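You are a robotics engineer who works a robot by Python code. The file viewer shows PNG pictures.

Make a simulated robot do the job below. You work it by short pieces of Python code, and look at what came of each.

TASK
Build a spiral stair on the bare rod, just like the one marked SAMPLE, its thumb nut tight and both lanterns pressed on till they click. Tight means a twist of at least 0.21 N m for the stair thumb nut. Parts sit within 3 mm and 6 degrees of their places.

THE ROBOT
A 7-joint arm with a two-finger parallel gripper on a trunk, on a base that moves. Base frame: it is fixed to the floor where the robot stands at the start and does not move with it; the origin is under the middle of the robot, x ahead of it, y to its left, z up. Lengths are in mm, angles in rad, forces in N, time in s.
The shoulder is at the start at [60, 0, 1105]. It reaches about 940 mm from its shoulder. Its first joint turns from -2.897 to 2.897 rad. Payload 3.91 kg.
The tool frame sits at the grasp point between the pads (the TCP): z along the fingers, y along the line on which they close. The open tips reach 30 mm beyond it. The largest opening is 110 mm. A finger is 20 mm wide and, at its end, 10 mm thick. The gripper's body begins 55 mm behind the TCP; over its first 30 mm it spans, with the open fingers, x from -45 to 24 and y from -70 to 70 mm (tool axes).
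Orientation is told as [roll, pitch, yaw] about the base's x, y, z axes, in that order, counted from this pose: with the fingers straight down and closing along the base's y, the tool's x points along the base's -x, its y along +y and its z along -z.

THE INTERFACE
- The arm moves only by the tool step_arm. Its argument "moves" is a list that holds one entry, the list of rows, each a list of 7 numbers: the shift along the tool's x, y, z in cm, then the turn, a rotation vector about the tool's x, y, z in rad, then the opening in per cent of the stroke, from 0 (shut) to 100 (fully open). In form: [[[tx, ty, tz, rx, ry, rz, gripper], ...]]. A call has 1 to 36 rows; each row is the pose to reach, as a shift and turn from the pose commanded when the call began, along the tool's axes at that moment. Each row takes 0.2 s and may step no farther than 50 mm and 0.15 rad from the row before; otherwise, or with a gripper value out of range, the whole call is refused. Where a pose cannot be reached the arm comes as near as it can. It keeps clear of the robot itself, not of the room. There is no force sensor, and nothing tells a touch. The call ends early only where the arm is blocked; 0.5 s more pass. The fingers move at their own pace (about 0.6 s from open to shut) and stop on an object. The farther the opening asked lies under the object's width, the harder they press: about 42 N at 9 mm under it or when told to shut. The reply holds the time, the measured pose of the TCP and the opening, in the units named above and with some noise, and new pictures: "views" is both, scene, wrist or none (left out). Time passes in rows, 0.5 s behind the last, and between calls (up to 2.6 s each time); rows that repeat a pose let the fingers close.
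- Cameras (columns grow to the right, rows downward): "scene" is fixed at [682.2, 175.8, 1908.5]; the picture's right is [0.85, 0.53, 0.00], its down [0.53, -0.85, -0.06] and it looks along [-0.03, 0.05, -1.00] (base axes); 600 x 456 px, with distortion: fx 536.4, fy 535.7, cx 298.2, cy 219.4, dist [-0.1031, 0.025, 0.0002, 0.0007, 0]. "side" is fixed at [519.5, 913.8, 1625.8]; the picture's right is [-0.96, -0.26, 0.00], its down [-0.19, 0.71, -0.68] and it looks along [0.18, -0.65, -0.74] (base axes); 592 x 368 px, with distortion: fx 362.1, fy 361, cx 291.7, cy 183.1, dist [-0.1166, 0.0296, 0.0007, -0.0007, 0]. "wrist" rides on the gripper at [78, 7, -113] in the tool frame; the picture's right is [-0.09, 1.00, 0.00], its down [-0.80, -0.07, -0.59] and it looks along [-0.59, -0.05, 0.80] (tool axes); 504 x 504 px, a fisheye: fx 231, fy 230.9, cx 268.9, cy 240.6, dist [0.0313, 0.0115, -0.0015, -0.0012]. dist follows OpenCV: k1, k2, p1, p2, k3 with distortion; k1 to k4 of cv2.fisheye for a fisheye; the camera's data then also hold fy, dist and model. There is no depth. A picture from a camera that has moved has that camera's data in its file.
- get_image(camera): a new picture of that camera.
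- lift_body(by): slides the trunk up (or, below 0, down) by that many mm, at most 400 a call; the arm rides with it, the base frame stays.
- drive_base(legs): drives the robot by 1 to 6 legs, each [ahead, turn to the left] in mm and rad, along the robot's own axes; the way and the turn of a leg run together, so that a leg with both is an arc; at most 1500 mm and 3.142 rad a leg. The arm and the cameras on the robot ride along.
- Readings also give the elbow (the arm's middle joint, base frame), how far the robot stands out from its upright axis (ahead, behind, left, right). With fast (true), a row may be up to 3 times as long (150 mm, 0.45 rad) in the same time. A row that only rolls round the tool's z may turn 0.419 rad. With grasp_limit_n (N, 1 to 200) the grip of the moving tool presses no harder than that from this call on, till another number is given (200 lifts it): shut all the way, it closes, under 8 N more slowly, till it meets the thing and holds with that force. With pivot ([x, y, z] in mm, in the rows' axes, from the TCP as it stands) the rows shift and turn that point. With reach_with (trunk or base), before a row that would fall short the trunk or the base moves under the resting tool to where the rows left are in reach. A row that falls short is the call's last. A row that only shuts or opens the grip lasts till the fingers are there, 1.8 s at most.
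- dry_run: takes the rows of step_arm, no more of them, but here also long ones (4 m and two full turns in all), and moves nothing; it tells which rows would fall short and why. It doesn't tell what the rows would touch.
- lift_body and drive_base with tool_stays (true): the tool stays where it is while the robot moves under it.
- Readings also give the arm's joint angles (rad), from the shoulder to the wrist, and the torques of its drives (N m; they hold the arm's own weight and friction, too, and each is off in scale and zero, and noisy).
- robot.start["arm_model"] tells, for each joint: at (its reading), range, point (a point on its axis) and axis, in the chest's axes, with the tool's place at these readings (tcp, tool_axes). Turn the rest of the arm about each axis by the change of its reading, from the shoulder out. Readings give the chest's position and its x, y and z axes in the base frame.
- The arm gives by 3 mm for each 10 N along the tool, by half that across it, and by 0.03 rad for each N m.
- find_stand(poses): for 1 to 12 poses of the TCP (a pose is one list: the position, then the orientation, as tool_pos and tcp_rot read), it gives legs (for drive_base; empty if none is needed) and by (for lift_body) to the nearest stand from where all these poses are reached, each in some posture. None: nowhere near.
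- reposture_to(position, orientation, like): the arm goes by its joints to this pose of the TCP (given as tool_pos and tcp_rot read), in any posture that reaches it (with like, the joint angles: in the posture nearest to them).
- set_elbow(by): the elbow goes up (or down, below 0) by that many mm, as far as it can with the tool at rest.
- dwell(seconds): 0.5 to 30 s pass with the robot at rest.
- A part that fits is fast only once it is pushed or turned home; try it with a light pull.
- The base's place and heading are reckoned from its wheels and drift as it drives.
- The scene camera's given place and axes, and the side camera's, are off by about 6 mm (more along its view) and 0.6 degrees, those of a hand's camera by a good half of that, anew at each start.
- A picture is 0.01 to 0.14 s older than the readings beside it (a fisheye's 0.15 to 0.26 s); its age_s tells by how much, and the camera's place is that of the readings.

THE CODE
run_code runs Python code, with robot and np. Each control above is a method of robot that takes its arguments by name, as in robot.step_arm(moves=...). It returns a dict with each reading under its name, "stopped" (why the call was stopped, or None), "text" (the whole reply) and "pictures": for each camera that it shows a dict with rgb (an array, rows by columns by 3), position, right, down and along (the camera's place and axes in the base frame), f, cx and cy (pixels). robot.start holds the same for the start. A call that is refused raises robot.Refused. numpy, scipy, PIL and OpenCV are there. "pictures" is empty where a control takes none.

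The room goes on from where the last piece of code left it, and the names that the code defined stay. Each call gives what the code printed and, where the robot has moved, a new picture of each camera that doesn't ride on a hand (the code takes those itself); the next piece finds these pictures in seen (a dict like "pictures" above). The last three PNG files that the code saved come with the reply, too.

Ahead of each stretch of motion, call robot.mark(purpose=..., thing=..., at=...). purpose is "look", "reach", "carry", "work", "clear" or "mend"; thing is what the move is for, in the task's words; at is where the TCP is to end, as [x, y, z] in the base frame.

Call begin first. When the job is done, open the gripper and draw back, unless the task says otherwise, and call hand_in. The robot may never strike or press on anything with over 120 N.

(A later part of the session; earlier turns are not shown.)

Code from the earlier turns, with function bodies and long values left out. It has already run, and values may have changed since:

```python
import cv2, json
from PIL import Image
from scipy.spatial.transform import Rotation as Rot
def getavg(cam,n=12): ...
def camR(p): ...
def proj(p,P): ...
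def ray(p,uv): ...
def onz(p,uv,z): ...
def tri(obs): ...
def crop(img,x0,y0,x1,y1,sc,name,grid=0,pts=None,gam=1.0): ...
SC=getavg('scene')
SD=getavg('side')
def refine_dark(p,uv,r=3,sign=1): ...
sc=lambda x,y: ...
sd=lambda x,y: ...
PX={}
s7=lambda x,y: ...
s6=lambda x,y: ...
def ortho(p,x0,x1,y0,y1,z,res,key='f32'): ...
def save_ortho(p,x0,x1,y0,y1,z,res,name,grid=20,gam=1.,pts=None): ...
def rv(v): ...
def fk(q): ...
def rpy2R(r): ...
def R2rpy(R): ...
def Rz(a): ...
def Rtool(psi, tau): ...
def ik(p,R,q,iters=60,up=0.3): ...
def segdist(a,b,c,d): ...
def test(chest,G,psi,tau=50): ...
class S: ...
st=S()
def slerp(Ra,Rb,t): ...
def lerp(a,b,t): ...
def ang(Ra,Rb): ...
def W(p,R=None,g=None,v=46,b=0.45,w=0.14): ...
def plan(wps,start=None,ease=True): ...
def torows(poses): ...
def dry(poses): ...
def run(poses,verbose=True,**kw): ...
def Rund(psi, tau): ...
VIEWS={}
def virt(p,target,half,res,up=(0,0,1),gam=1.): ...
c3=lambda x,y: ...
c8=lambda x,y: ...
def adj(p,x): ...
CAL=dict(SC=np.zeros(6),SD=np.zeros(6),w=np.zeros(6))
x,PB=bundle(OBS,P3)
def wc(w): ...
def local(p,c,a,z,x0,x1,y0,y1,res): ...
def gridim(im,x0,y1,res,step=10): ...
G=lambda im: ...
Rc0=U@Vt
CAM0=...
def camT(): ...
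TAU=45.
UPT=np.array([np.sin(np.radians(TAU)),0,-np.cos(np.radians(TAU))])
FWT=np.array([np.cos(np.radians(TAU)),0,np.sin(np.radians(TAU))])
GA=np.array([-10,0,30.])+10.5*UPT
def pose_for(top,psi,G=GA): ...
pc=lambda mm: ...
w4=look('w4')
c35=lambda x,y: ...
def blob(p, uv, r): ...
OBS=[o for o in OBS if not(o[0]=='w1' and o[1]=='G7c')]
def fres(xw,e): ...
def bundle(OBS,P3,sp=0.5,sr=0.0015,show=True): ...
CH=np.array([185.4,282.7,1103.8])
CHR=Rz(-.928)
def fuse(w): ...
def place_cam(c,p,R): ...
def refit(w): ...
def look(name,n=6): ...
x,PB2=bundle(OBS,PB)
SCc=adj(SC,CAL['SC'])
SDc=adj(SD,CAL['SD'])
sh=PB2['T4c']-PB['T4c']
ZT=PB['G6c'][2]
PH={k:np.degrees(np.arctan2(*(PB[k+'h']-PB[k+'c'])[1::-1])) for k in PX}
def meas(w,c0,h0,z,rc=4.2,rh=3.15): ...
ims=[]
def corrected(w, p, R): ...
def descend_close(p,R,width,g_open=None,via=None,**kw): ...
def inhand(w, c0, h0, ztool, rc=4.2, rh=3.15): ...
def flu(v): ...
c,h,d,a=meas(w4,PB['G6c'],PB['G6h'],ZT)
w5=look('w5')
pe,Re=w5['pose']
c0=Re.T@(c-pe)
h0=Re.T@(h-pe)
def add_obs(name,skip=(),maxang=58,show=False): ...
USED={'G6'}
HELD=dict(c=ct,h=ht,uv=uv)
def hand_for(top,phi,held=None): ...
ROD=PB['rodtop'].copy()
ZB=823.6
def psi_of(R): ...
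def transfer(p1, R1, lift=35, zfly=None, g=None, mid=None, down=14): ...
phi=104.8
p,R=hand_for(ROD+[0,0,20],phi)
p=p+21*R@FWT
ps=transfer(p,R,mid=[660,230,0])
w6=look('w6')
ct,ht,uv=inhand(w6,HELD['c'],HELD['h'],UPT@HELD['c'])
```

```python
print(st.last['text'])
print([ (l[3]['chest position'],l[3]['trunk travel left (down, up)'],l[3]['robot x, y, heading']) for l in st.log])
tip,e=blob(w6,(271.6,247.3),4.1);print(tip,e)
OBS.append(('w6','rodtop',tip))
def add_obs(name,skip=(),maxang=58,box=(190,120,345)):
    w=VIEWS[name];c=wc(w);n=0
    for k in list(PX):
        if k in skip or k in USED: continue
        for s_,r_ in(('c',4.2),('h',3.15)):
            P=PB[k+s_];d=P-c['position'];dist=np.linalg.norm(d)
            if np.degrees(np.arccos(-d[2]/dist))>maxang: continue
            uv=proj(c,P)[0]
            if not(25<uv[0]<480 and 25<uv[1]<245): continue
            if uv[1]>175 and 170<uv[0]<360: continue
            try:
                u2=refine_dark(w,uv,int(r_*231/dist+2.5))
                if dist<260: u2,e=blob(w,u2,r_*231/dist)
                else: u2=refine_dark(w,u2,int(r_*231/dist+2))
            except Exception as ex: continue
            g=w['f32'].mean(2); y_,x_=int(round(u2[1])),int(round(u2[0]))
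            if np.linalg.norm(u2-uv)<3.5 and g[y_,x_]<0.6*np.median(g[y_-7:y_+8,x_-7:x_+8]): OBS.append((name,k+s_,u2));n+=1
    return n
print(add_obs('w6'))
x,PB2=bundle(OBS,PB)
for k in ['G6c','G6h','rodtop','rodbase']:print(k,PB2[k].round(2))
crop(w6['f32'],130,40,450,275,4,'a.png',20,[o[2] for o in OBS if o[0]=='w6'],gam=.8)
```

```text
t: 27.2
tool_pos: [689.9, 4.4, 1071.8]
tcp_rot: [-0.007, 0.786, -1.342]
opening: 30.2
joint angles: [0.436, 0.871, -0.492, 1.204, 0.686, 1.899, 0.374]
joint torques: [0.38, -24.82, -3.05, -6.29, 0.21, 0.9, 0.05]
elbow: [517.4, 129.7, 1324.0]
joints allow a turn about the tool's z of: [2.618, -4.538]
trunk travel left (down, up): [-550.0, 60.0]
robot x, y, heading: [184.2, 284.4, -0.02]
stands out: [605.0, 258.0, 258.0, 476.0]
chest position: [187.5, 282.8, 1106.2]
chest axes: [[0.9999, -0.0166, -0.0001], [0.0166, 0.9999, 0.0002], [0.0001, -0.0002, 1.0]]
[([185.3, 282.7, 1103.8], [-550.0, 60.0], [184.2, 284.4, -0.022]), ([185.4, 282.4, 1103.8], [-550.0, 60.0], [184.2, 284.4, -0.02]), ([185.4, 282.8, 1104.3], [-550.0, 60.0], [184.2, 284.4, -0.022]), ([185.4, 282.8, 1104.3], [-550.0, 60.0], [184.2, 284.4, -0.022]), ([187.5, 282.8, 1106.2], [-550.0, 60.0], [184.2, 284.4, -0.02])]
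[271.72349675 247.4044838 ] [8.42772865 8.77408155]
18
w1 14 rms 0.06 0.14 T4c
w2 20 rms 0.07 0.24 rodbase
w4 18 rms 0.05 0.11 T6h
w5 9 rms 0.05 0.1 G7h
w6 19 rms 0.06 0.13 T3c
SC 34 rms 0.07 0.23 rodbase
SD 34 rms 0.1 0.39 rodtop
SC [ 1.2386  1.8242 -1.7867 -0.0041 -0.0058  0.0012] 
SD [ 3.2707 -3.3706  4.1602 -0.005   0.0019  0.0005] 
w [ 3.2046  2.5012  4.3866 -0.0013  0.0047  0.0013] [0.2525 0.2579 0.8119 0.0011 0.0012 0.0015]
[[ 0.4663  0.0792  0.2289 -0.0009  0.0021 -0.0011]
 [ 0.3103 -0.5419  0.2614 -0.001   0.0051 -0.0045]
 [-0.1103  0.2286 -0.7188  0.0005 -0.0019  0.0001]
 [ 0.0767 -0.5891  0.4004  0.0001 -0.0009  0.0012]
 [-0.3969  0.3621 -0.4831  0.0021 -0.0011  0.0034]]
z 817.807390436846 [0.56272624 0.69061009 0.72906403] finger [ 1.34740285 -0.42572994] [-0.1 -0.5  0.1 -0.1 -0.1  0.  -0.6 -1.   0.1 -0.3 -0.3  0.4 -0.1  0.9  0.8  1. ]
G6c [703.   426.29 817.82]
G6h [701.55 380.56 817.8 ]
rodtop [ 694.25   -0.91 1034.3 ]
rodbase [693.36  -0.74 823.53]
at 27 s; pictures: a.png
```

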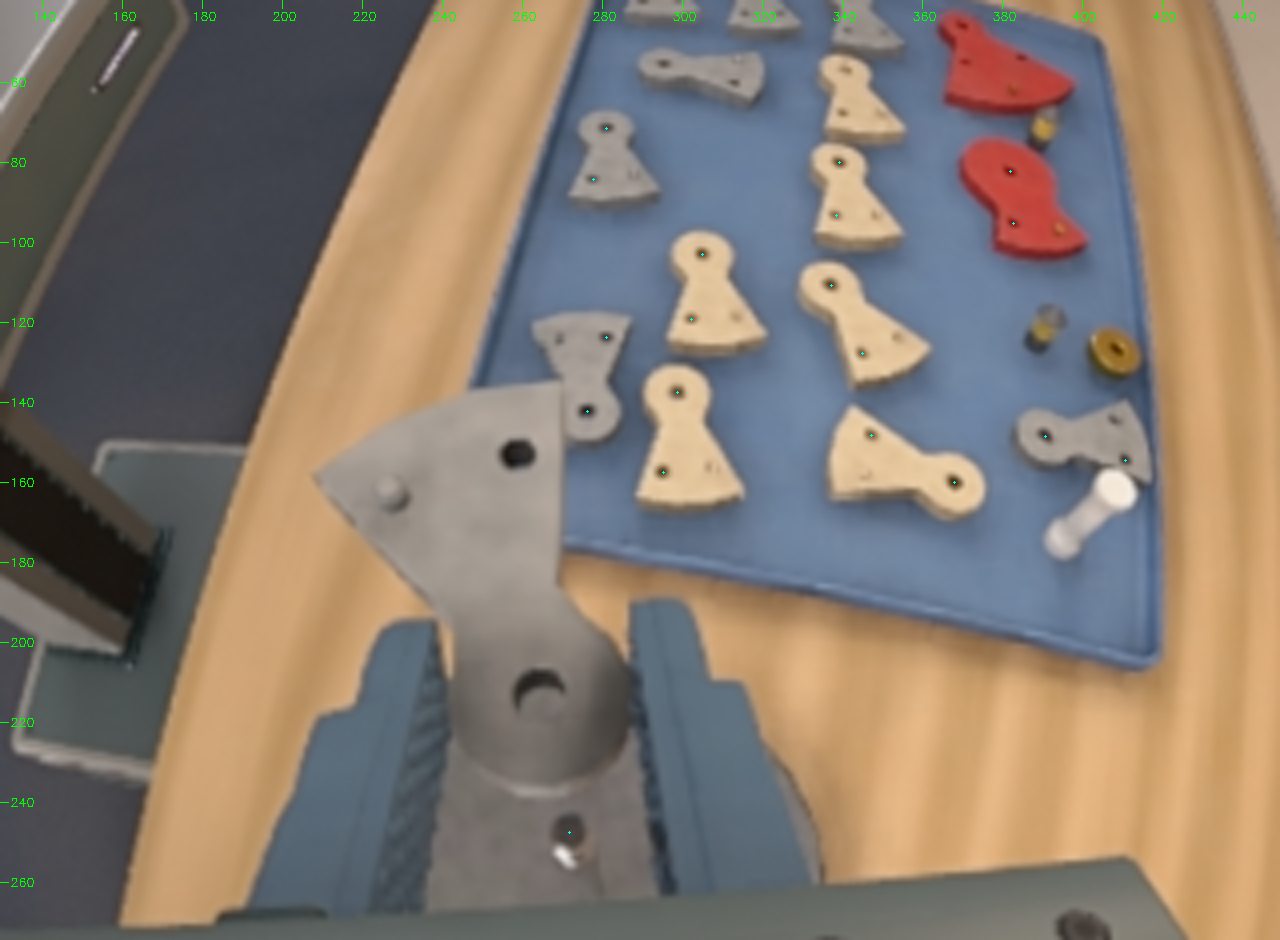

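```python
x_=robot.get_image(camera='wrist');print(x_['text'],{k:v for k,v in x_['pictures']['wrist'].items() if k!='rgb'}, w6['given'],w6['age_s'])
w6b=getavg('wrist',6)
print(blob(w6b,(271.6,247.3),4.1),blob(w6,(271.6,247.3),4.1))
for o in OBS:
    if o[0]=='w6' and o[1] in('T5c','G7c','T6c','G5c'): print(o[1],refine_dark(w6b,o[2],4)-refine_dark(w6,o[2],4))
print(seen.keys() if 'seen' in globals() else None)
```

```text
taken {'position': array([ 703.4,  -16.6, 1207.2]), 'right': array([ 0.9834,  0.1686, -0.0659]), 'down': array([ 0.1576, -0.9765, -0.1469]), 'along': array([-0.0892,  0.1341, -0.9869]), 'f': 231.0, 'cx': 268.9, 'cy': 240.6, 'fy': 230.9, 'dist': array([ 0.0313,  0.0115, -0.0015, -0.0012]), 'model': 'fisheye', 'age_s': 0.224} {'position': array([ 703.4,  -16.6, 1207.2]), 'right': array([ 0.9834,  0.1686, -0.0659]), 'down': array([ 0.1576, -0.9765, -0.1469]), 'along': array([-0.0892,  0.1341, -0.9869])} 0.224
(array([271.726415  , 247.40226491]), array([8.40210851, 8.8427283 ])) (array([271.72349675, 247.4044838 ]), array([8.42772865, 8.77408155]))
G5c [-0.00078461  0.00559566]
G7c [-0.00275451  0.00057276]
T5c [-0.00014067  0.00189731]
T6c [-0.00336023  0.00083114]
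dict_keys(['scene', 'side'])
at 27 s; pictures: none, as the robot has not moved
```

```python
def accept(x,PB2):
    global SCc,SDc,ZT
    CAL['SC']=x[:6];CAL['SD']=x[6:12];CAL['w']=x[12:18];SCc=adj(SC,CAL['SC']);SDc=adj(SD,CAL['SD'])
    sh=PB2['T4c']-PB['T4c']
    for k in PB: PB[k]=PB2[k] if k in PB2 else PB[k]+sh
    ZT=PB['G6c'][2]
accept(x,PB2); ROD=PB['rodtop'].copy()
print(np.mean([np.linalg.norm(PB[k+'h']-PB[k+'c']) for k in PX]))
DH=45.8
def held_from(uv,ztool=None):
    c=camT();rr=ray(c,uv);t=1/(rr@UPT); D=np.linalg.norm(rr[0]*t[0]-rr[1]*t[1]); dz=-DH/D
    zt=UPT@c['position']+dz
    if ztool is not None: print('plane from scale',round(zt,2),'from arm',round(ztool,2)); zt=(zt+ztool)/2; dz=zt-UPT@c['position']
    return dict(c=c['position']+rr[0]*t[0]*dz,h=c['position']+rr[1]*t[1]*dz,uv=np.array(uv))
HELD=held_from(HELD['uv'],UPT@(w5['pose'][1].T@(PB['G6c']-w5['pose'][0])));print(flu(HELD['c']),flu(HELD['h']))
_plan=plan
def settle(ps):
    a=ps[-2] if len(ps)>1 else (st.p,st.R,st.g); d=max(np.linalg.norm(ps[-1][0]-a[0])/1.0,ang(a[1],ps[-1][1])/0.004,1.001)
    m=lerp(a,ps[-1],1-min(.5,1/d)); return ps[:-1]+[(m[0],m[1],ps[-1][2]),ps[-1]]
T=onz(wc(w6),tip,ROD[2])[0];print('tip seen',T,ROD)
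pe,Re=w6['pose']; hubnow=pe+Re@HELD['c']
p=st.p+(T+[0,0,15]-hubnow);R=st.R; print(p-st.p)
run(settle(plan([W(p,R,v=14)])));w7=look('w7');print(w7['devs'].round(4))
def circ(c,r,n=24): a=np.linspace(0,2*np.pi,n,endpoint=False); return np.array(c)+r*np.stack([np.cos(a),np.sin(a),0*a],1)
def circT(c,r,n=24): a=np.linspace(0,2*np.pi,n,endpoint=False); return np.array(c)+r*(np.cos(a)[:,None]*FWT+np.sin(a)[:,None]*np.array([0,1,0]))
pts=np.r_[proj(camT(),circT(HELD['c'],4.2)),proj(camT(),circT(HELD['c']-12*UPT,4.2)),proj(camT(),circT(HELD['c']-15*UPT,3))]
a=crop(w7['f32'],250,198,280,230,20,None,5,pts,gam=.7);b=crop(w6['f32'],250,198,280,230,20,None,5,pts,gam=.7)
Image.fromarray(np.hstack([a,b])).save('a.png')
crop(w7['f32'],220,180,320,275,9,'b.png',10,proj(wc(w7),[ROD,PB['rodbase'],PB['peg1']]),gam=.8)
```

```text
45.807752157096935
plane from scale -17.83 from arm -18.02
[ 14.08783173  -0.34627003 -17.92180908] [ 59.90105111   0.87484934 -17.92180908]
tip seen [ 694.85196417   -0.76546624 1034.3020579 ] [ 694.24839519   -0.91404849 1034.3020579 ]
[  7.2657704  -19.77533921  -5.16432588]
t 28.2 rows 4 pos [698.6, -14.5, 1067.7] err [-0.1  0.7  0.1] [-0.001  0.005  0.002] open 30.2 
  q [0.48, 0.934, -0.482, 1.093, 0.698, 1.939, 0.389] elb [524.5, 111.4, 1303.8] tq [0.31, -25.3, -2.53, -6.31, 0.37, 0.85, 0.03] chest [187.6, 282.8, 1106.2]
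[[ 0.4594  0.5048  0.2977 -0.0005  0.0027  0.0004]
 [-0.1155  0.7275  0.1341 -0.0005  0.005   0.002 ]
 [-0.6526  0.0292 -0.2751  0.0008  0.005  -0.001 ]
 [ 0.      0.      0.      0.      0.      0.    ]]
at 28 s; pictures: scene, side, a.png, b.png
```

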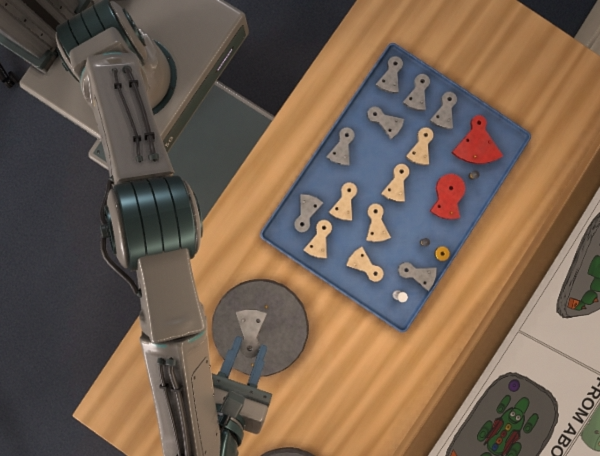

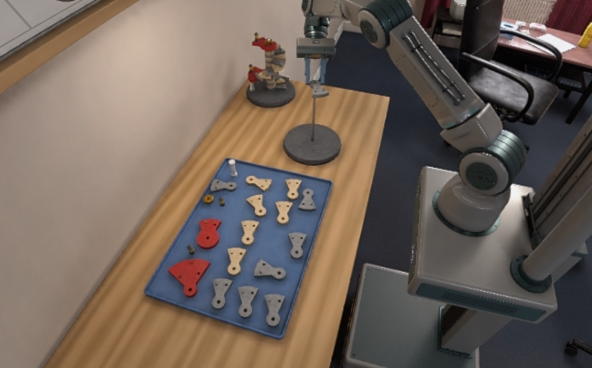

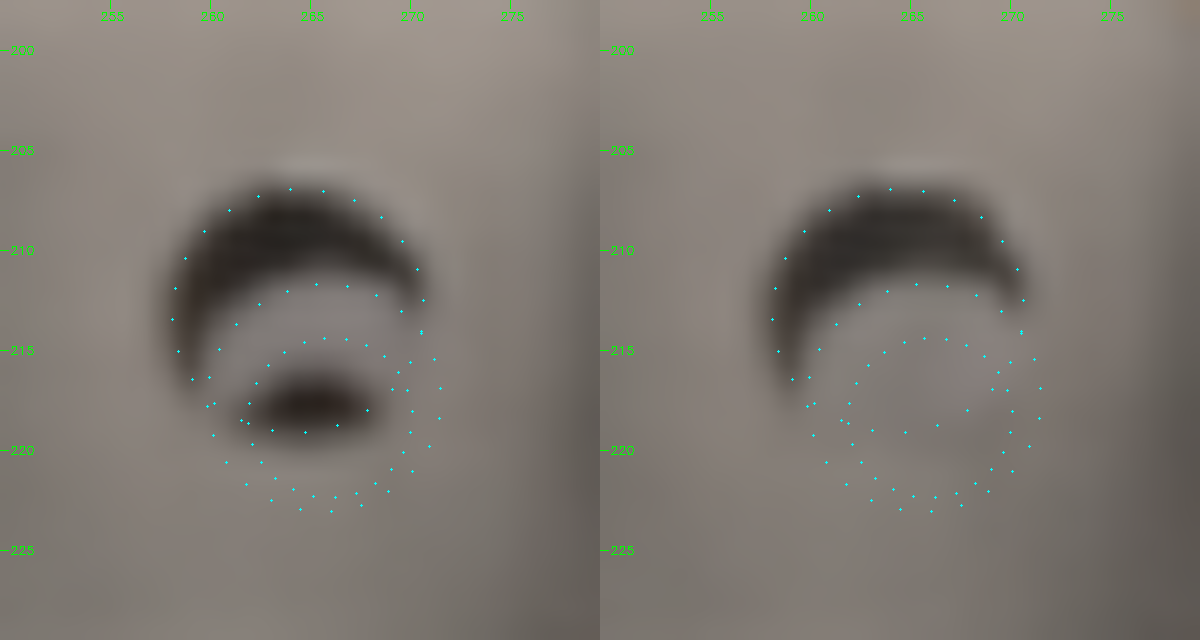

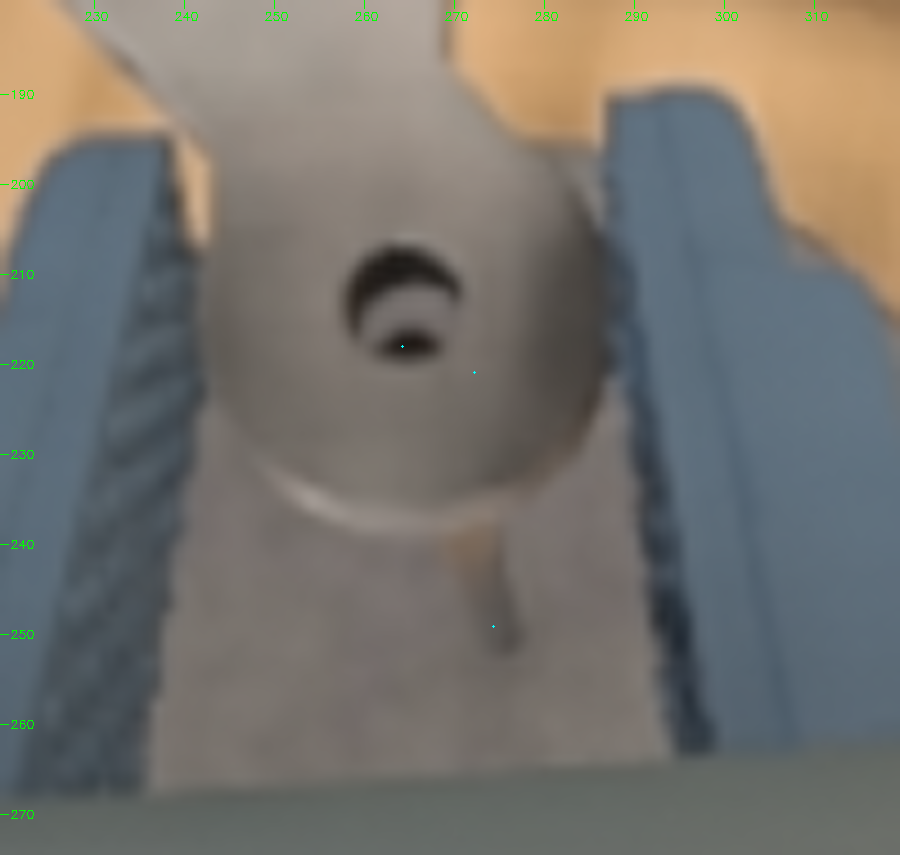

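```python
d=-1.0*(st.R@FWT)+0.2*(st.R@[0,-1,0])
run(settle(plan([W(st.p+d+[0,0,-1.5],v=3,b=.3),W(st.p+d+[0,0,-20],v=7)])));w8=look('w8');print(w8['devs'].round(4))
pts=np.r_[proj(camT(),circT(HELD['c'],4.2)),proj(camT(),circT(HELD['c']+5*UPT,3))]
a=crop(w8['f32'],250,198,280,230,20,'a.png',5,pts,gam=.7)
crop(w8['f32'],200,125,320,275,7,'b.png',10,np.r_[HELD['uv'],proj(wc(w8),[ROD,PB['rodbase'],PB['peg1']])],gam=.8)
print(blob(w8,HELD['uv'][1],4.2)[0]-HELD['uv'][1])
```

```text
t 29.6 rows 6 pos [699.6, -15.2, 1049.3] err [0.8 1.  1.7] [0.002 0.003 0.001] open 30.2 
  q [0.482, 0.955, -0.475, 1.105, 0.696, 1.909, 0.372] elb [529.4, 108.2, 1297.9] tq [0.23, -24.73, -2.74, -6.13, 0.33, 0.73, 0.04] chest [187.5, 283.0, 1106.2]
[[ 0.7961 -0.3112  1.3305  0.0006  0.0046 -0.0007]
 [ 0.8495  1.0467  1.7341  0.0019  0.0033  0.0009]
 [-0.4776  0.2956  1.6294  0.0002  0.0043  0.0016]
 [ 0.      0.      0.      0.      0.      0.    ]]
[-0.00491079  0.18131638]
at 30 s; pictures: scene, side, a.png, b.png
```

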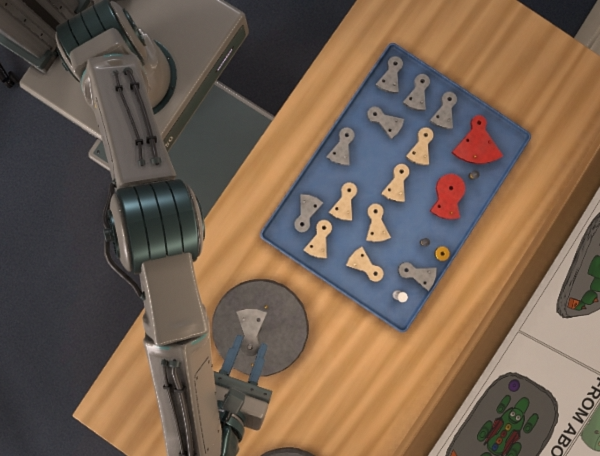

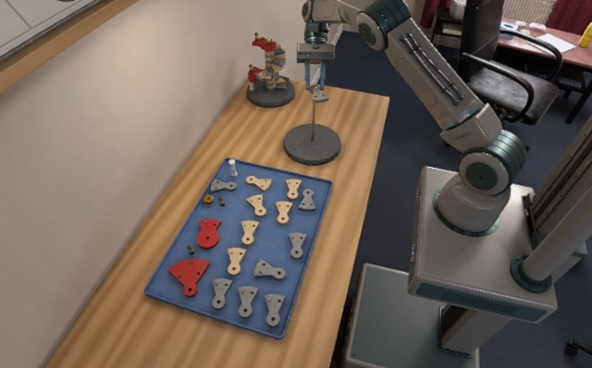

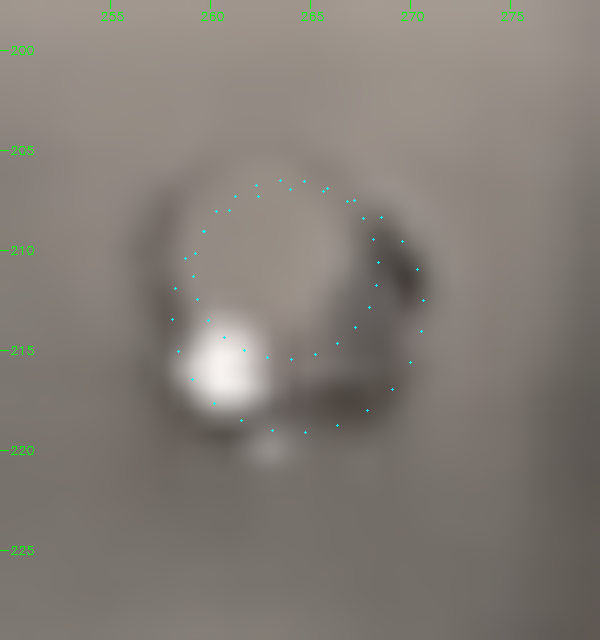

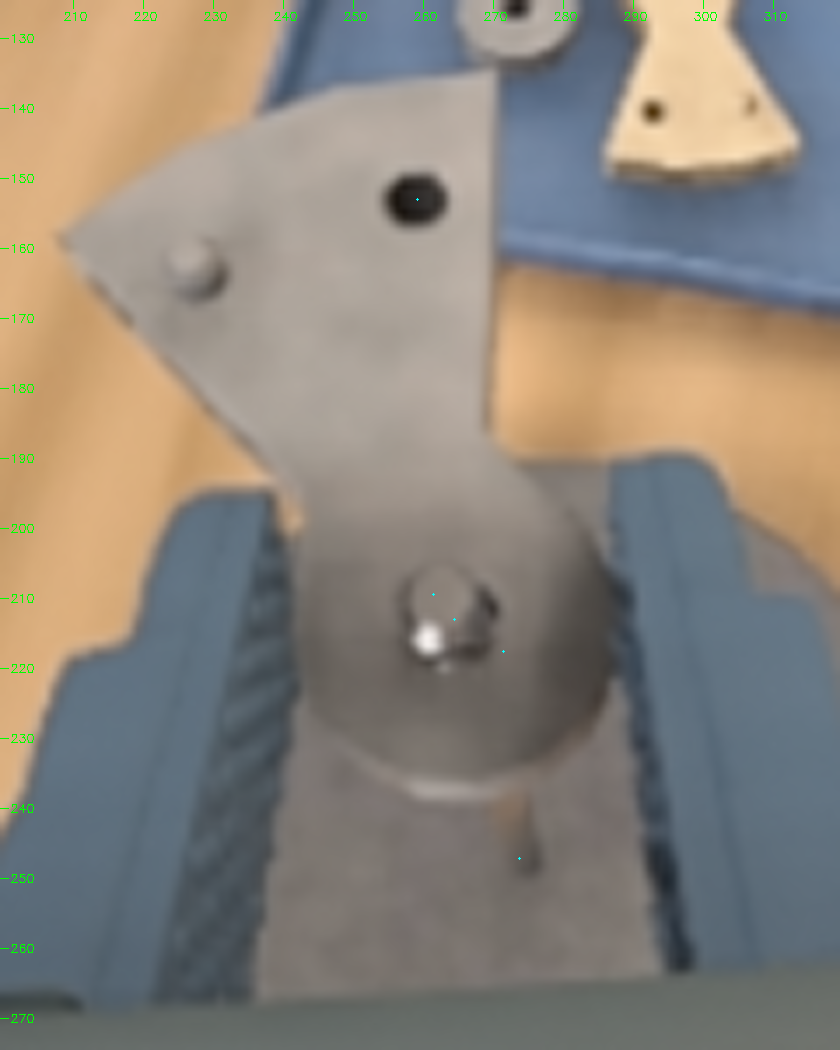

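```python
def camB(name,x=None):
    views=sorted({o[0] for o in OBS}-{'SC','SD'}); i=views.index(name); return adj(wc(VIEWS[name]),XB[18+6*i:24+6*i])
OBS+=[('SC','peg1',np.array(s6(398,251))),('SD','peg1',np.array(s7(582,905))),('w2','peg1',np.array([272.0,124.2]))]
OBS.append(('w7','rodbase',np.array([275.6,250.5])));OBS.append(('w8','rodbase',np.array([274.8,247.8])))
print(add_obs('w7'),add_obs('w8'))
XB,PB2=bundle(OBS,PB);accept(XB,PB2);ROD=PB['rodtop'].copy()
print(ROD,PB['rodbase'],PB['peg1']); d=PB['peg1']-PB['rodbase'];print(np.hypot(*d[:2]),np.degrees(np.arctan2(d[1],d[0])))
ZB=823.6
ims=[gridim(local(c_,PB['rodbase'],104.8,ZB,-10,60,-10,10,.06),-10,10,.06,5) for c_ in(camB('w2'),SCc,camB('w1'))]
Image.fromarray(np.clip(np.vstack(ims)*1.5,0,255).astype(np.uint8)).save('a.png')
for c_ in(camB('w2'),SCc,camB('w1')): print((c_['position']-PB['rodbase'])@Rz(104.8))
```

```text
15 15
w1 14 rms 0.06 0.14 T4c
w2 21 rms 0.07 0.19 rodbase
w4 18 rms 0.05 0.11 Rh
w5 9 rms 0.06 0.1 T3c
w6 19 rms 0.06 0.13 G5h
w7 16 rms 0.07 0.27 rodbase
w8 16 rms 0.07 0.21 G7h
SC 35 rms 0.08 0.45 rodbase
SD 35 rms 0.11 0.39 G8h
SC [ 0.7028  0.6609 -2.583  -0.0058 -0.0052  0.0001] 
SD [ 4.8961 -3.9828  3.819  -0.0056 -0.0001  0.0003] 
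w [ 3.2399  2.3465  4.6502 -0.0018  0.0042  0.001 ] [0.2263 0.2403 0.7573 0.0009 0.001  0.0013]
[[ 0.4209  0.0259  0.1984 -0.0008  0.0023 -0.0015]
 [ 0.0038 -0.4317  0.0878 -0.0012  0.0055 -0.0046]
 [-0.2688  0.241  -0.764   0.0007 -0.002  -0.0002]
 [-0.0881 -0.5474  0.4236  0.0003 -0.0011  0.0009]
 [-0.2239  0.897  -1.0347  0.0019 -0.0003  0.0034]
 [-0.1591 -0.7494  0.3646  0.0005 -0.0006  0.0005]
 [-0.0099  0.012   0.1448 -0.0004 -0.0011  0.0002]]
z 817.3593210453566 [0.55556846 0.67798927 0.64124282] finger [ 1.28160413 -0.43314278] [-0.1 -0.5  0.2 -0.1  0.   0.1 -0.5 -0.9  0.2 -0.3 -0.2  0.5 -0.1  0.9  0.8  1. ]
[ 694.59674882   -1.37322845 1034.14328086] [694.69200279  -1.77476579 821.74338915] [682.62538188  42.73347686 825.96689766]
46.11493255423 105.16882507179585
[131.35994334 173.2864724  367.10936238]
[ 174.29464157  -34.19892928 1089.29179177]
[473.0626478   89.19277305 334.50541856]
at 30 s; pictures: a.png
```

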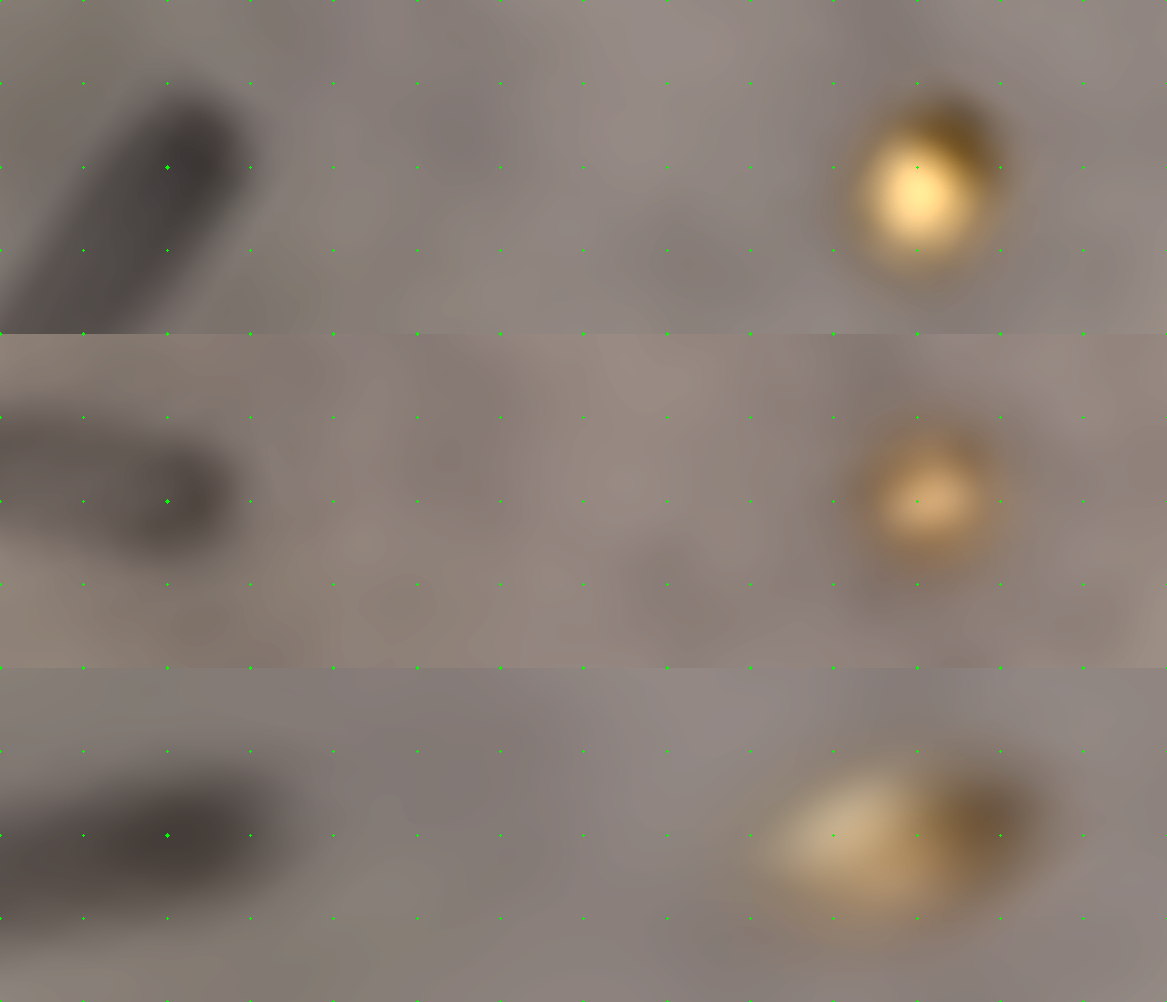

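```python
ZB=821.6
AXIS=np.array([694.7,-1.3])
p,R=hand_for([AXIS[0],AXIS[1],ZB+12+8],104.8); print(p-st.p,np.degrees(ang(R,st.R)))
ps=settle(plan([W(p,R,v=25)]));print(dry(ps))
run(ps);w9=look('w9');print(w9['devs'].round(4))
print(blob(w9,HELD['uv'][1],4.2)[0]-HELD['uv'][1])
pe,Re=w9['pose'];print(pe+Re@HELD['c'],pe+Re@HELD['h'])
crop(w9['f32'],200,125,320,275,7,'b.png',10,np.r_[HELD['uv'],proj(wc(w9),[ROD,PB['rodbase'],PB['peg1']])],gam=.8)
crop(w9['f32'],60,0,460,280,3,'a.png',20,proj(wc(w9),circ([*AXIS,ZB],95,72)),gam=.8)
```

```text
[  -1.15306035    1.15568655 -188.04404892] 0.005628048282002807
every row is in reach
t 31.9 rows 10 pos [698.0, -14.9, 861.3] err [0.4 0.2 1.8] [-0.     0.004 -0.001] open 30.2 
  q [0.506, 1.239, -0.426, 1.101, 0.749, 1.658, 0.257] elb [560.5, 82.7, 1194.6] tq [0.11, -26.32, -3.36, -4.74, -0.03, 0.73, 0.05] chest [187.5, 283.0, 1106.4]
[[-0.4728  0.1607  2.0608  0.0007  0.0032 -0.0006]
 [ 0.4025  0.191   1.7782 -0.0002  0.0036 -0.0013]
 [-0.2649 -0.6401  1.8817 -0.0008  0.0027  0.0015]
 [ 0.      0.      0.      0.      0.      0.    ]]
[ 1.8904508  -0.17724482]
[694.58693892  -1.32925035 843.05806187] [682.89056636  42.98255744 843.0856487 ]
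at 32 s; pictures: scene, side, b.png, a.png
```

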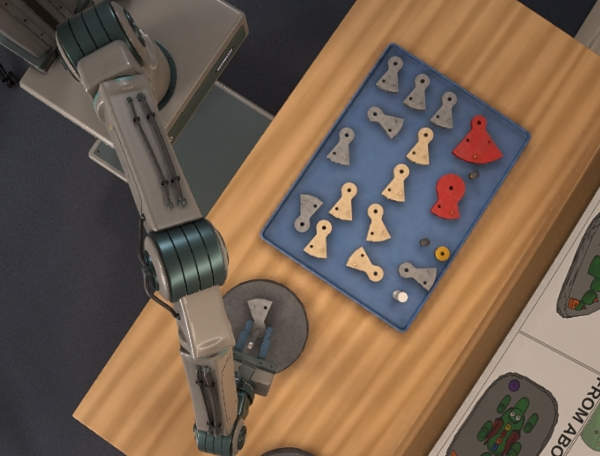

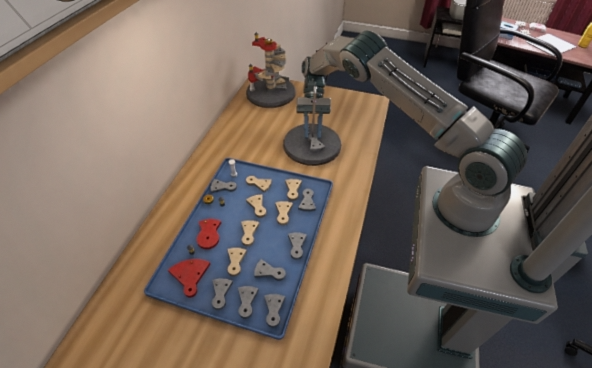

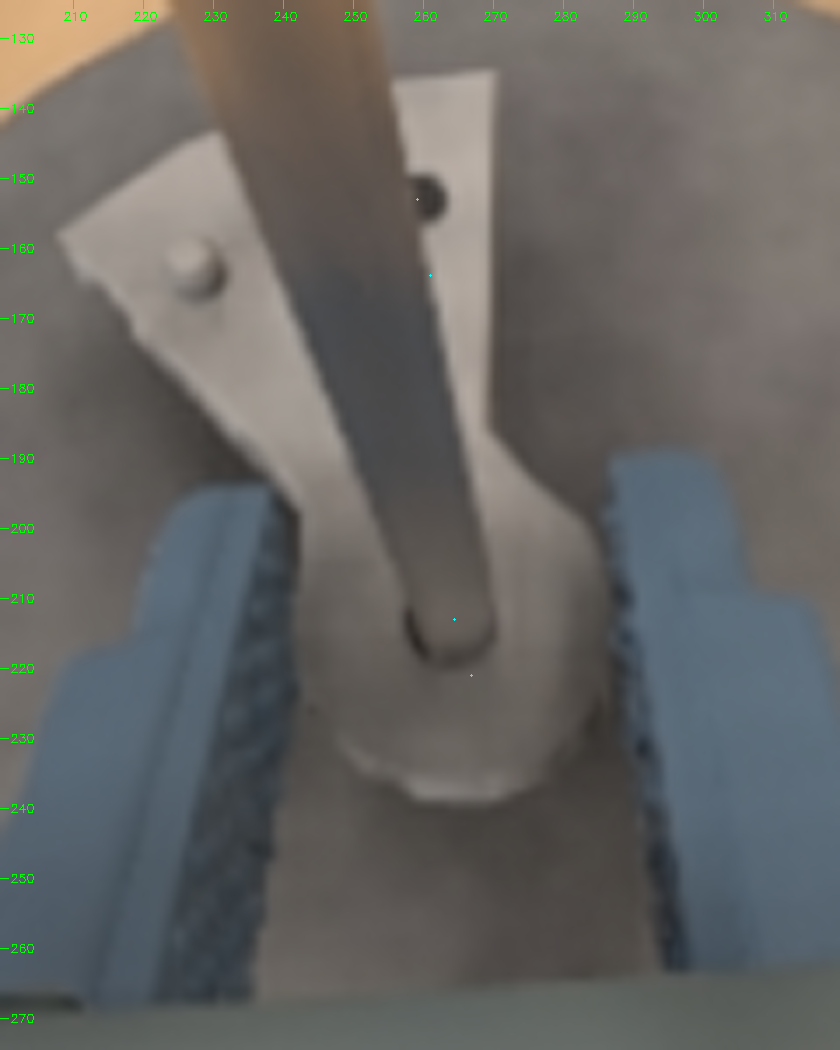

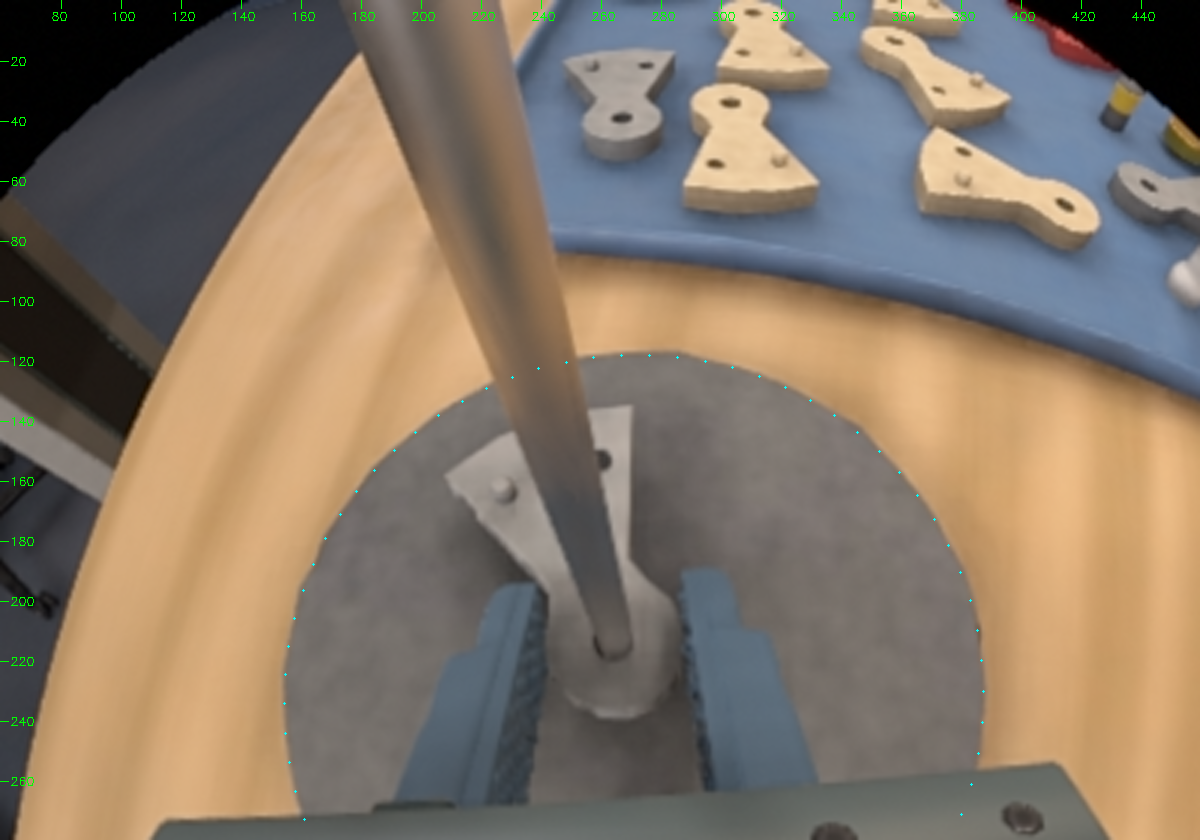

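```python
p=st.p+[0,0,-9.8]
run(settle(plan([W(p,v=4)])));w10=look('w10');print(w10['devs'].round(4))
pe,Re=w10['pose'];print(pe+Re@HELD['c'],pe+Re@HELD['h'])
a=crop(w9['f32'],200,125,300,245,7,None,10,HELD['uv'],gam=.8);b=crop(w10['f32'],200,125,300,245,7,None,10,HELD['uv'],gam=.8)
Image.fromarray(np.hstack([a,b])).save('a.png')
def shift(wa,wb,box):
    x0,y0,x1,y1=box;A=wa['f32'].mean(2).astype(np.float32);B=wb['f32'].mean(2).astype(np.float32)
    M=np.array([[1,0,x0],[0,1,y0]],np.float32)
    cc,M=cv2.findTransformECC(A[y0:y1,x0:x1].copy(),B,M,cv2.MOTION_TRANSLATION,(3,60,1e-5),None,1);return (M[:,2]-[x0,y0]).round(2),round(cc,3)
print(shift(w9,w10,(220,154,234,170)),shift(w9,w10,(261,130,276,160)),shift(w9,w10,(250,228,280,243)))
```

```text
t 33.1 rows 5 pos [697.4, -15.2, 851.3] err [-0.2 -0.1  1.6] [ 0.004  0.004 -0.001] open 30.2 
  q [0.511, 1.258, -0.421, 1.086, 0.752, 1.658, 0.258] elb [562.3, 79.9, 1189.0] tq [0.86, -21.55, -2.45, -4.37, -0.08, -0.58, 0.05] chest [187.0, 283.2, 1106.5]
[[ 0.7518 -0.5197  3.8615  0.0048  0.0035  0.001 ]
 [-0.1975 -0.109   1.5782  0.0038  0.0038 -0.001 ]
 [-0.005  -0.6129  3.82    0.0053  0.0046  0.0014]
 [ 0.      0.      0.      0.      0.      0.    ]]
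[694.79756652  -1.53695064 834.14399456] [683.07935739  42.76869183 834.33326075]
(array([ 0.07, -0.14]), 0.997) (array([-0.06,  0.07]), 0.995) (array([-0.23, -0.34]), 0.954)
at 33 s; pictures: scene, side, a.png
```

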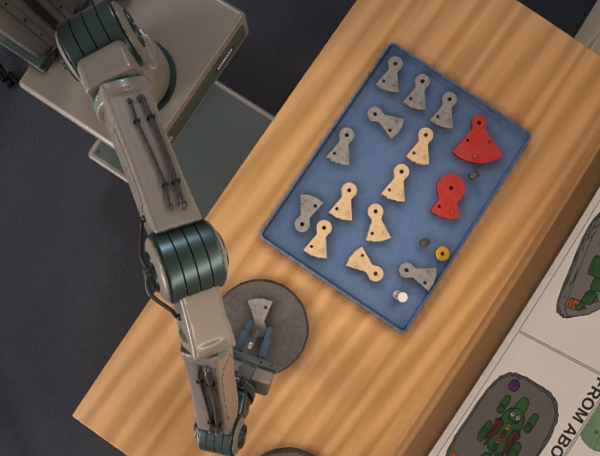

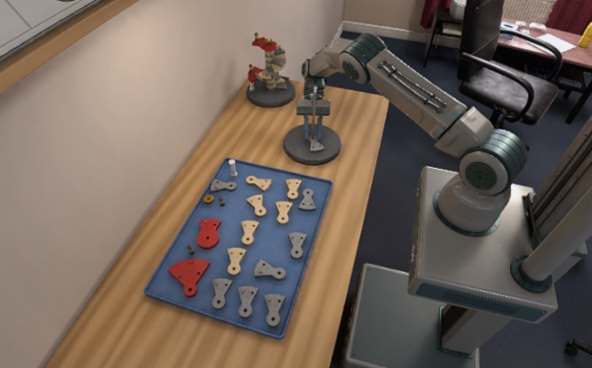

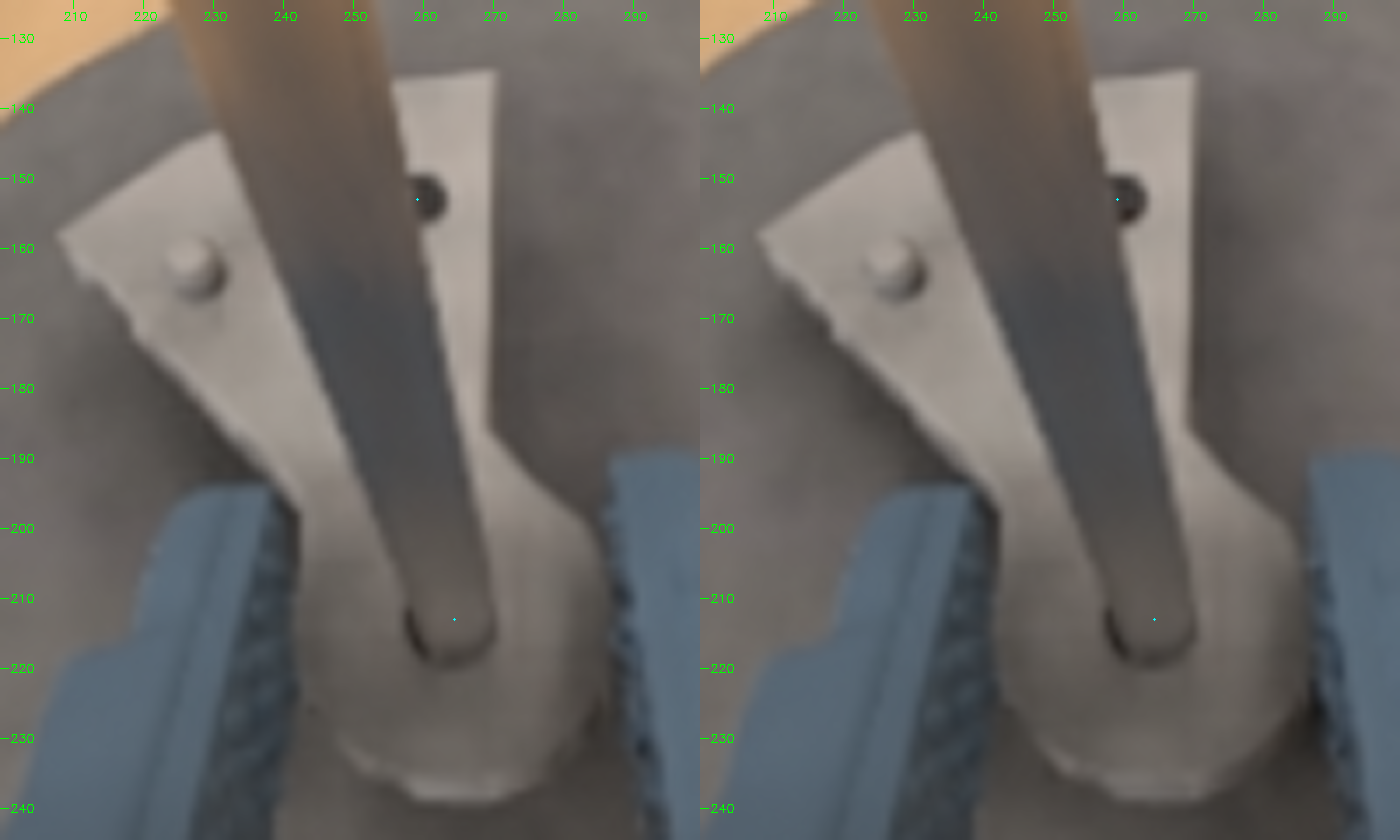

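```python
PLACED=[dict(c=np.array([694.8,-1.5,834.5]),phi=104.8)];ZB=822.5
WB=77.3
def GB(alpha,W_=WB,rh=16.): return GA+np.array([0,np.sign(alpha)*(W_/2-rh),0])   # alpha=-90: hub on the left (tool y<0)
def leave_and_hover(p1,R1,g_rel,g_next,back=28,mid=None,zclear=1078,down=30):
    ps=[(st.p,st.R,g_rel)]*2
    f=st.R@FWT; a0=psi_of(st.R);a1=psi_of(R1)
    if a0>335:a0-=360
    if a1>335:a1-=360
    A=st.p+[0,0,14]; top=st.p-back*f; top[2]=max(zclear,st.p[2]+35)
    B=p1+[0,0,down]
    m=(top+B)/2 if mid is None else np.array(mid,float)
    m[2]=top[2]-10 if mid is None or mid[2]==0 else mid[2]
    ws=[W(A,v=20,b=5),W(top,b=25),W(m,Rtool((a0+a1)/2,TAU),g_next),W(B,R1,b=15),W(p1,R1,v=20)]
    return ps+settle(plan(ws,start=ps[-1]))
p,R=pose_for(PB['T6c']+[0,0,35],PH['T6']+15+90,GB(-90))
ps=leave_and_hover(p,R,pc(42),pc(85),mid=[740,150,1075])
def clearance(ps,q0=None):
    # my own estimate of the arm's and the hand's distance from the rod
    q=np.array(q0 or st.last['joint angles']);out=[]
    hp=np.array([[x_,y_,z_] for x_ in(-45,-10,24) for y_ in np.linspace(-70,70,9) for z_ in(-55,-85,-115)]+[[x_,y_,z_] for x_ in(75,92,106) for y_ in(-8,7,22) for z_ in(-105,-125,-143)],float)
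    a=np.array([*AXIS,820]);b=np.array([*AXIS,1035])
    def dr(P): P=np.atleast_2d(P);return np.hypot(np.hypot(P[:,0]-a[0],P[:,1]-a[1]),np.clip(P[:,2]-b[2],0,None)).min()
    for p,R,g in ps:
        q,ep,er=ik(CHR.T@(p-CH),CHR.T@R,q,iters=6);P=fk(q)[2]@CHR.T+CH
        fp=np.array([[x_,s*(g*.55+y_),z_] for x_ in(-10,10) for s in(-1,1) for y_ in(0,10) for z_ in(30,10,-10,-30)])
        out.append((segdist(P[4],P[5],a,b),dr(p+hp@R.T),dr(p+fp@R.T),ep))
    o=np.array(out);return 'forearm %.0f body %.0f fingers %.0f ikerr %.1f'%(o[:,0].min(),o[:,1].min(),o[:,2].min(),o[:,3].max()),q.round(2)
print(len(ps),dry(ps),clearance(ps))
robot.mark(purpose='clear',thing='first grey tread',at=[float(v) for v in ps[8][0]])
```

```text
31 every row is in reach ('forearm 89 body 15 fingers 18 ikerr 0.7', array([-0.22,  1.04, -0.07,  1.42, -0.79,  1.1 , -0.76]))
at 33 s; pictures: scene, side
```

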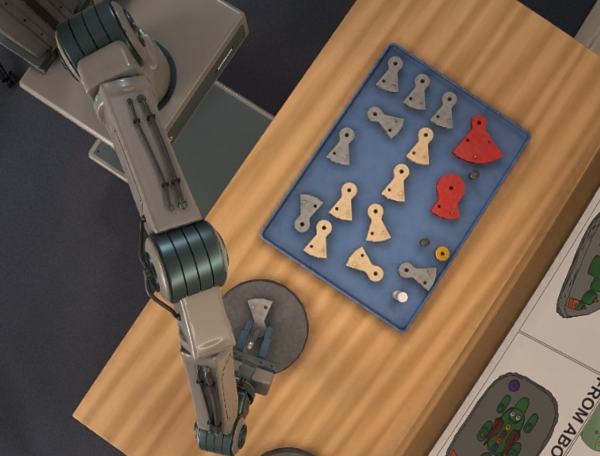

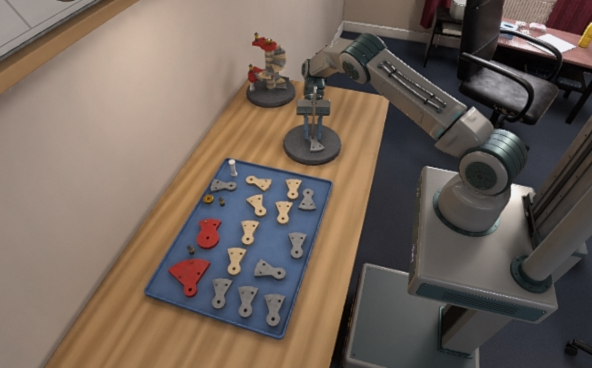

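```python
def release(thing,g_rel,name):
    p=st.p+[0,0,14]
    robot.mark(purpose='clear',thing=thing,at=[float(v) for v in p])
    ps=[(st.p,st.R,g_rel)]*2; ps+=plan([W(p,v=8)],start=ps[-1]); run(ps); return look(name)
def to_hover(p1,R1,g_next,back=28,mid=None,zclear=1078,down=30):
    f=st.R@FWT; a0=psi_of(st.R);a1=psi_of(R1)
    if a0>335:a0-=360
    if a1>335:a1-=360
    top=st.p-back*f; top[2]=max(zclear,st.p[2]+25)
    B=p1+[0,0,down]
    m=(top+B)/2 if mid is None else np.array(mid,float)
    if mid is None or mid[2]==0: m[2]=top[2]-10
    return settle(plan([W(top,b=25),W(m,Rtool((a0+a1)/2,TAU),g_next),W(B,R1,b=15),W(p1,R1,v=20)]))
w11=release('first grey tread',pc(42),'w11')
a=crop(w11['f32'],190,125,320,265,6,None,10,None,gam=.8)
ps=to_hover(p,R,pc(85),mid=[740,150,1075]);print(len(ps),clearance(ps))
robot.mark(purpose='reach',thing='tan tread for step 2',at=[float(v) for v in pose_for(PB['T6c'],PH['T6']+105,GB(-90))[0]])
run(ps);w12=look('w12')
Image.fromarray(a).save('a.png')
crop(w12['f32'],90,60,450,290,3.5,'b.png',20,proj(wc(w12),[PB[k] for k in PB]))
print(meas(w12,PB['T6c'],PB['T6h'],ZT),PB['T6c'],PH['T6'])
```

```text
t 34.8 rows 5 pos [697.3, -15.7, 864.7] err [-0.3 -0.6  1. ] [-0.004 -0.    -0.   ] open 42.3 
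  q [0.506, 1.225, -0.424, 1.114, 0.745, 1.655, 0.255] elb [557.0, 84.4, 1201.5] tq [-0.01, -26.7, -2.71, -4.95, 0.13, 0.85, 0.05] chest [187.5, 283.0, 1106.4]
28 ('forearm 112 body 19 fingers 19 ikerr 0.6', array([-0.22,  1.04, -0.07,  1.42, -0.79,  1.1 , -0.76]))
t 40.7 rows 28 pos [815.7, 233.3, 870.5] err [ 1.2 -0.2  0.4] [0.001 0.002 0.003] open 84.3 
  q [-0.063, 1.051, 0.182, 1.424, -0.988, 1.218, -0.656] elb [595.4, 303.9, 1260.6] tq [0.29, -25.64, 0.18, -4.91, -0.59, 0.59, 0.13] chest [187.5, 283.1, 1105.7]
(array([835.16841489, 216.82517637, 817.36708569]), array([792.62188913, 234.40771752, 817.36708569]), np.float64(46.03642696561658), np.float64(157.54692124112393)) [835.16124774 216.54286757 817.31601906] 157.5467701266321
at 41 s; pictures: scene, side, a.png, b.png
```

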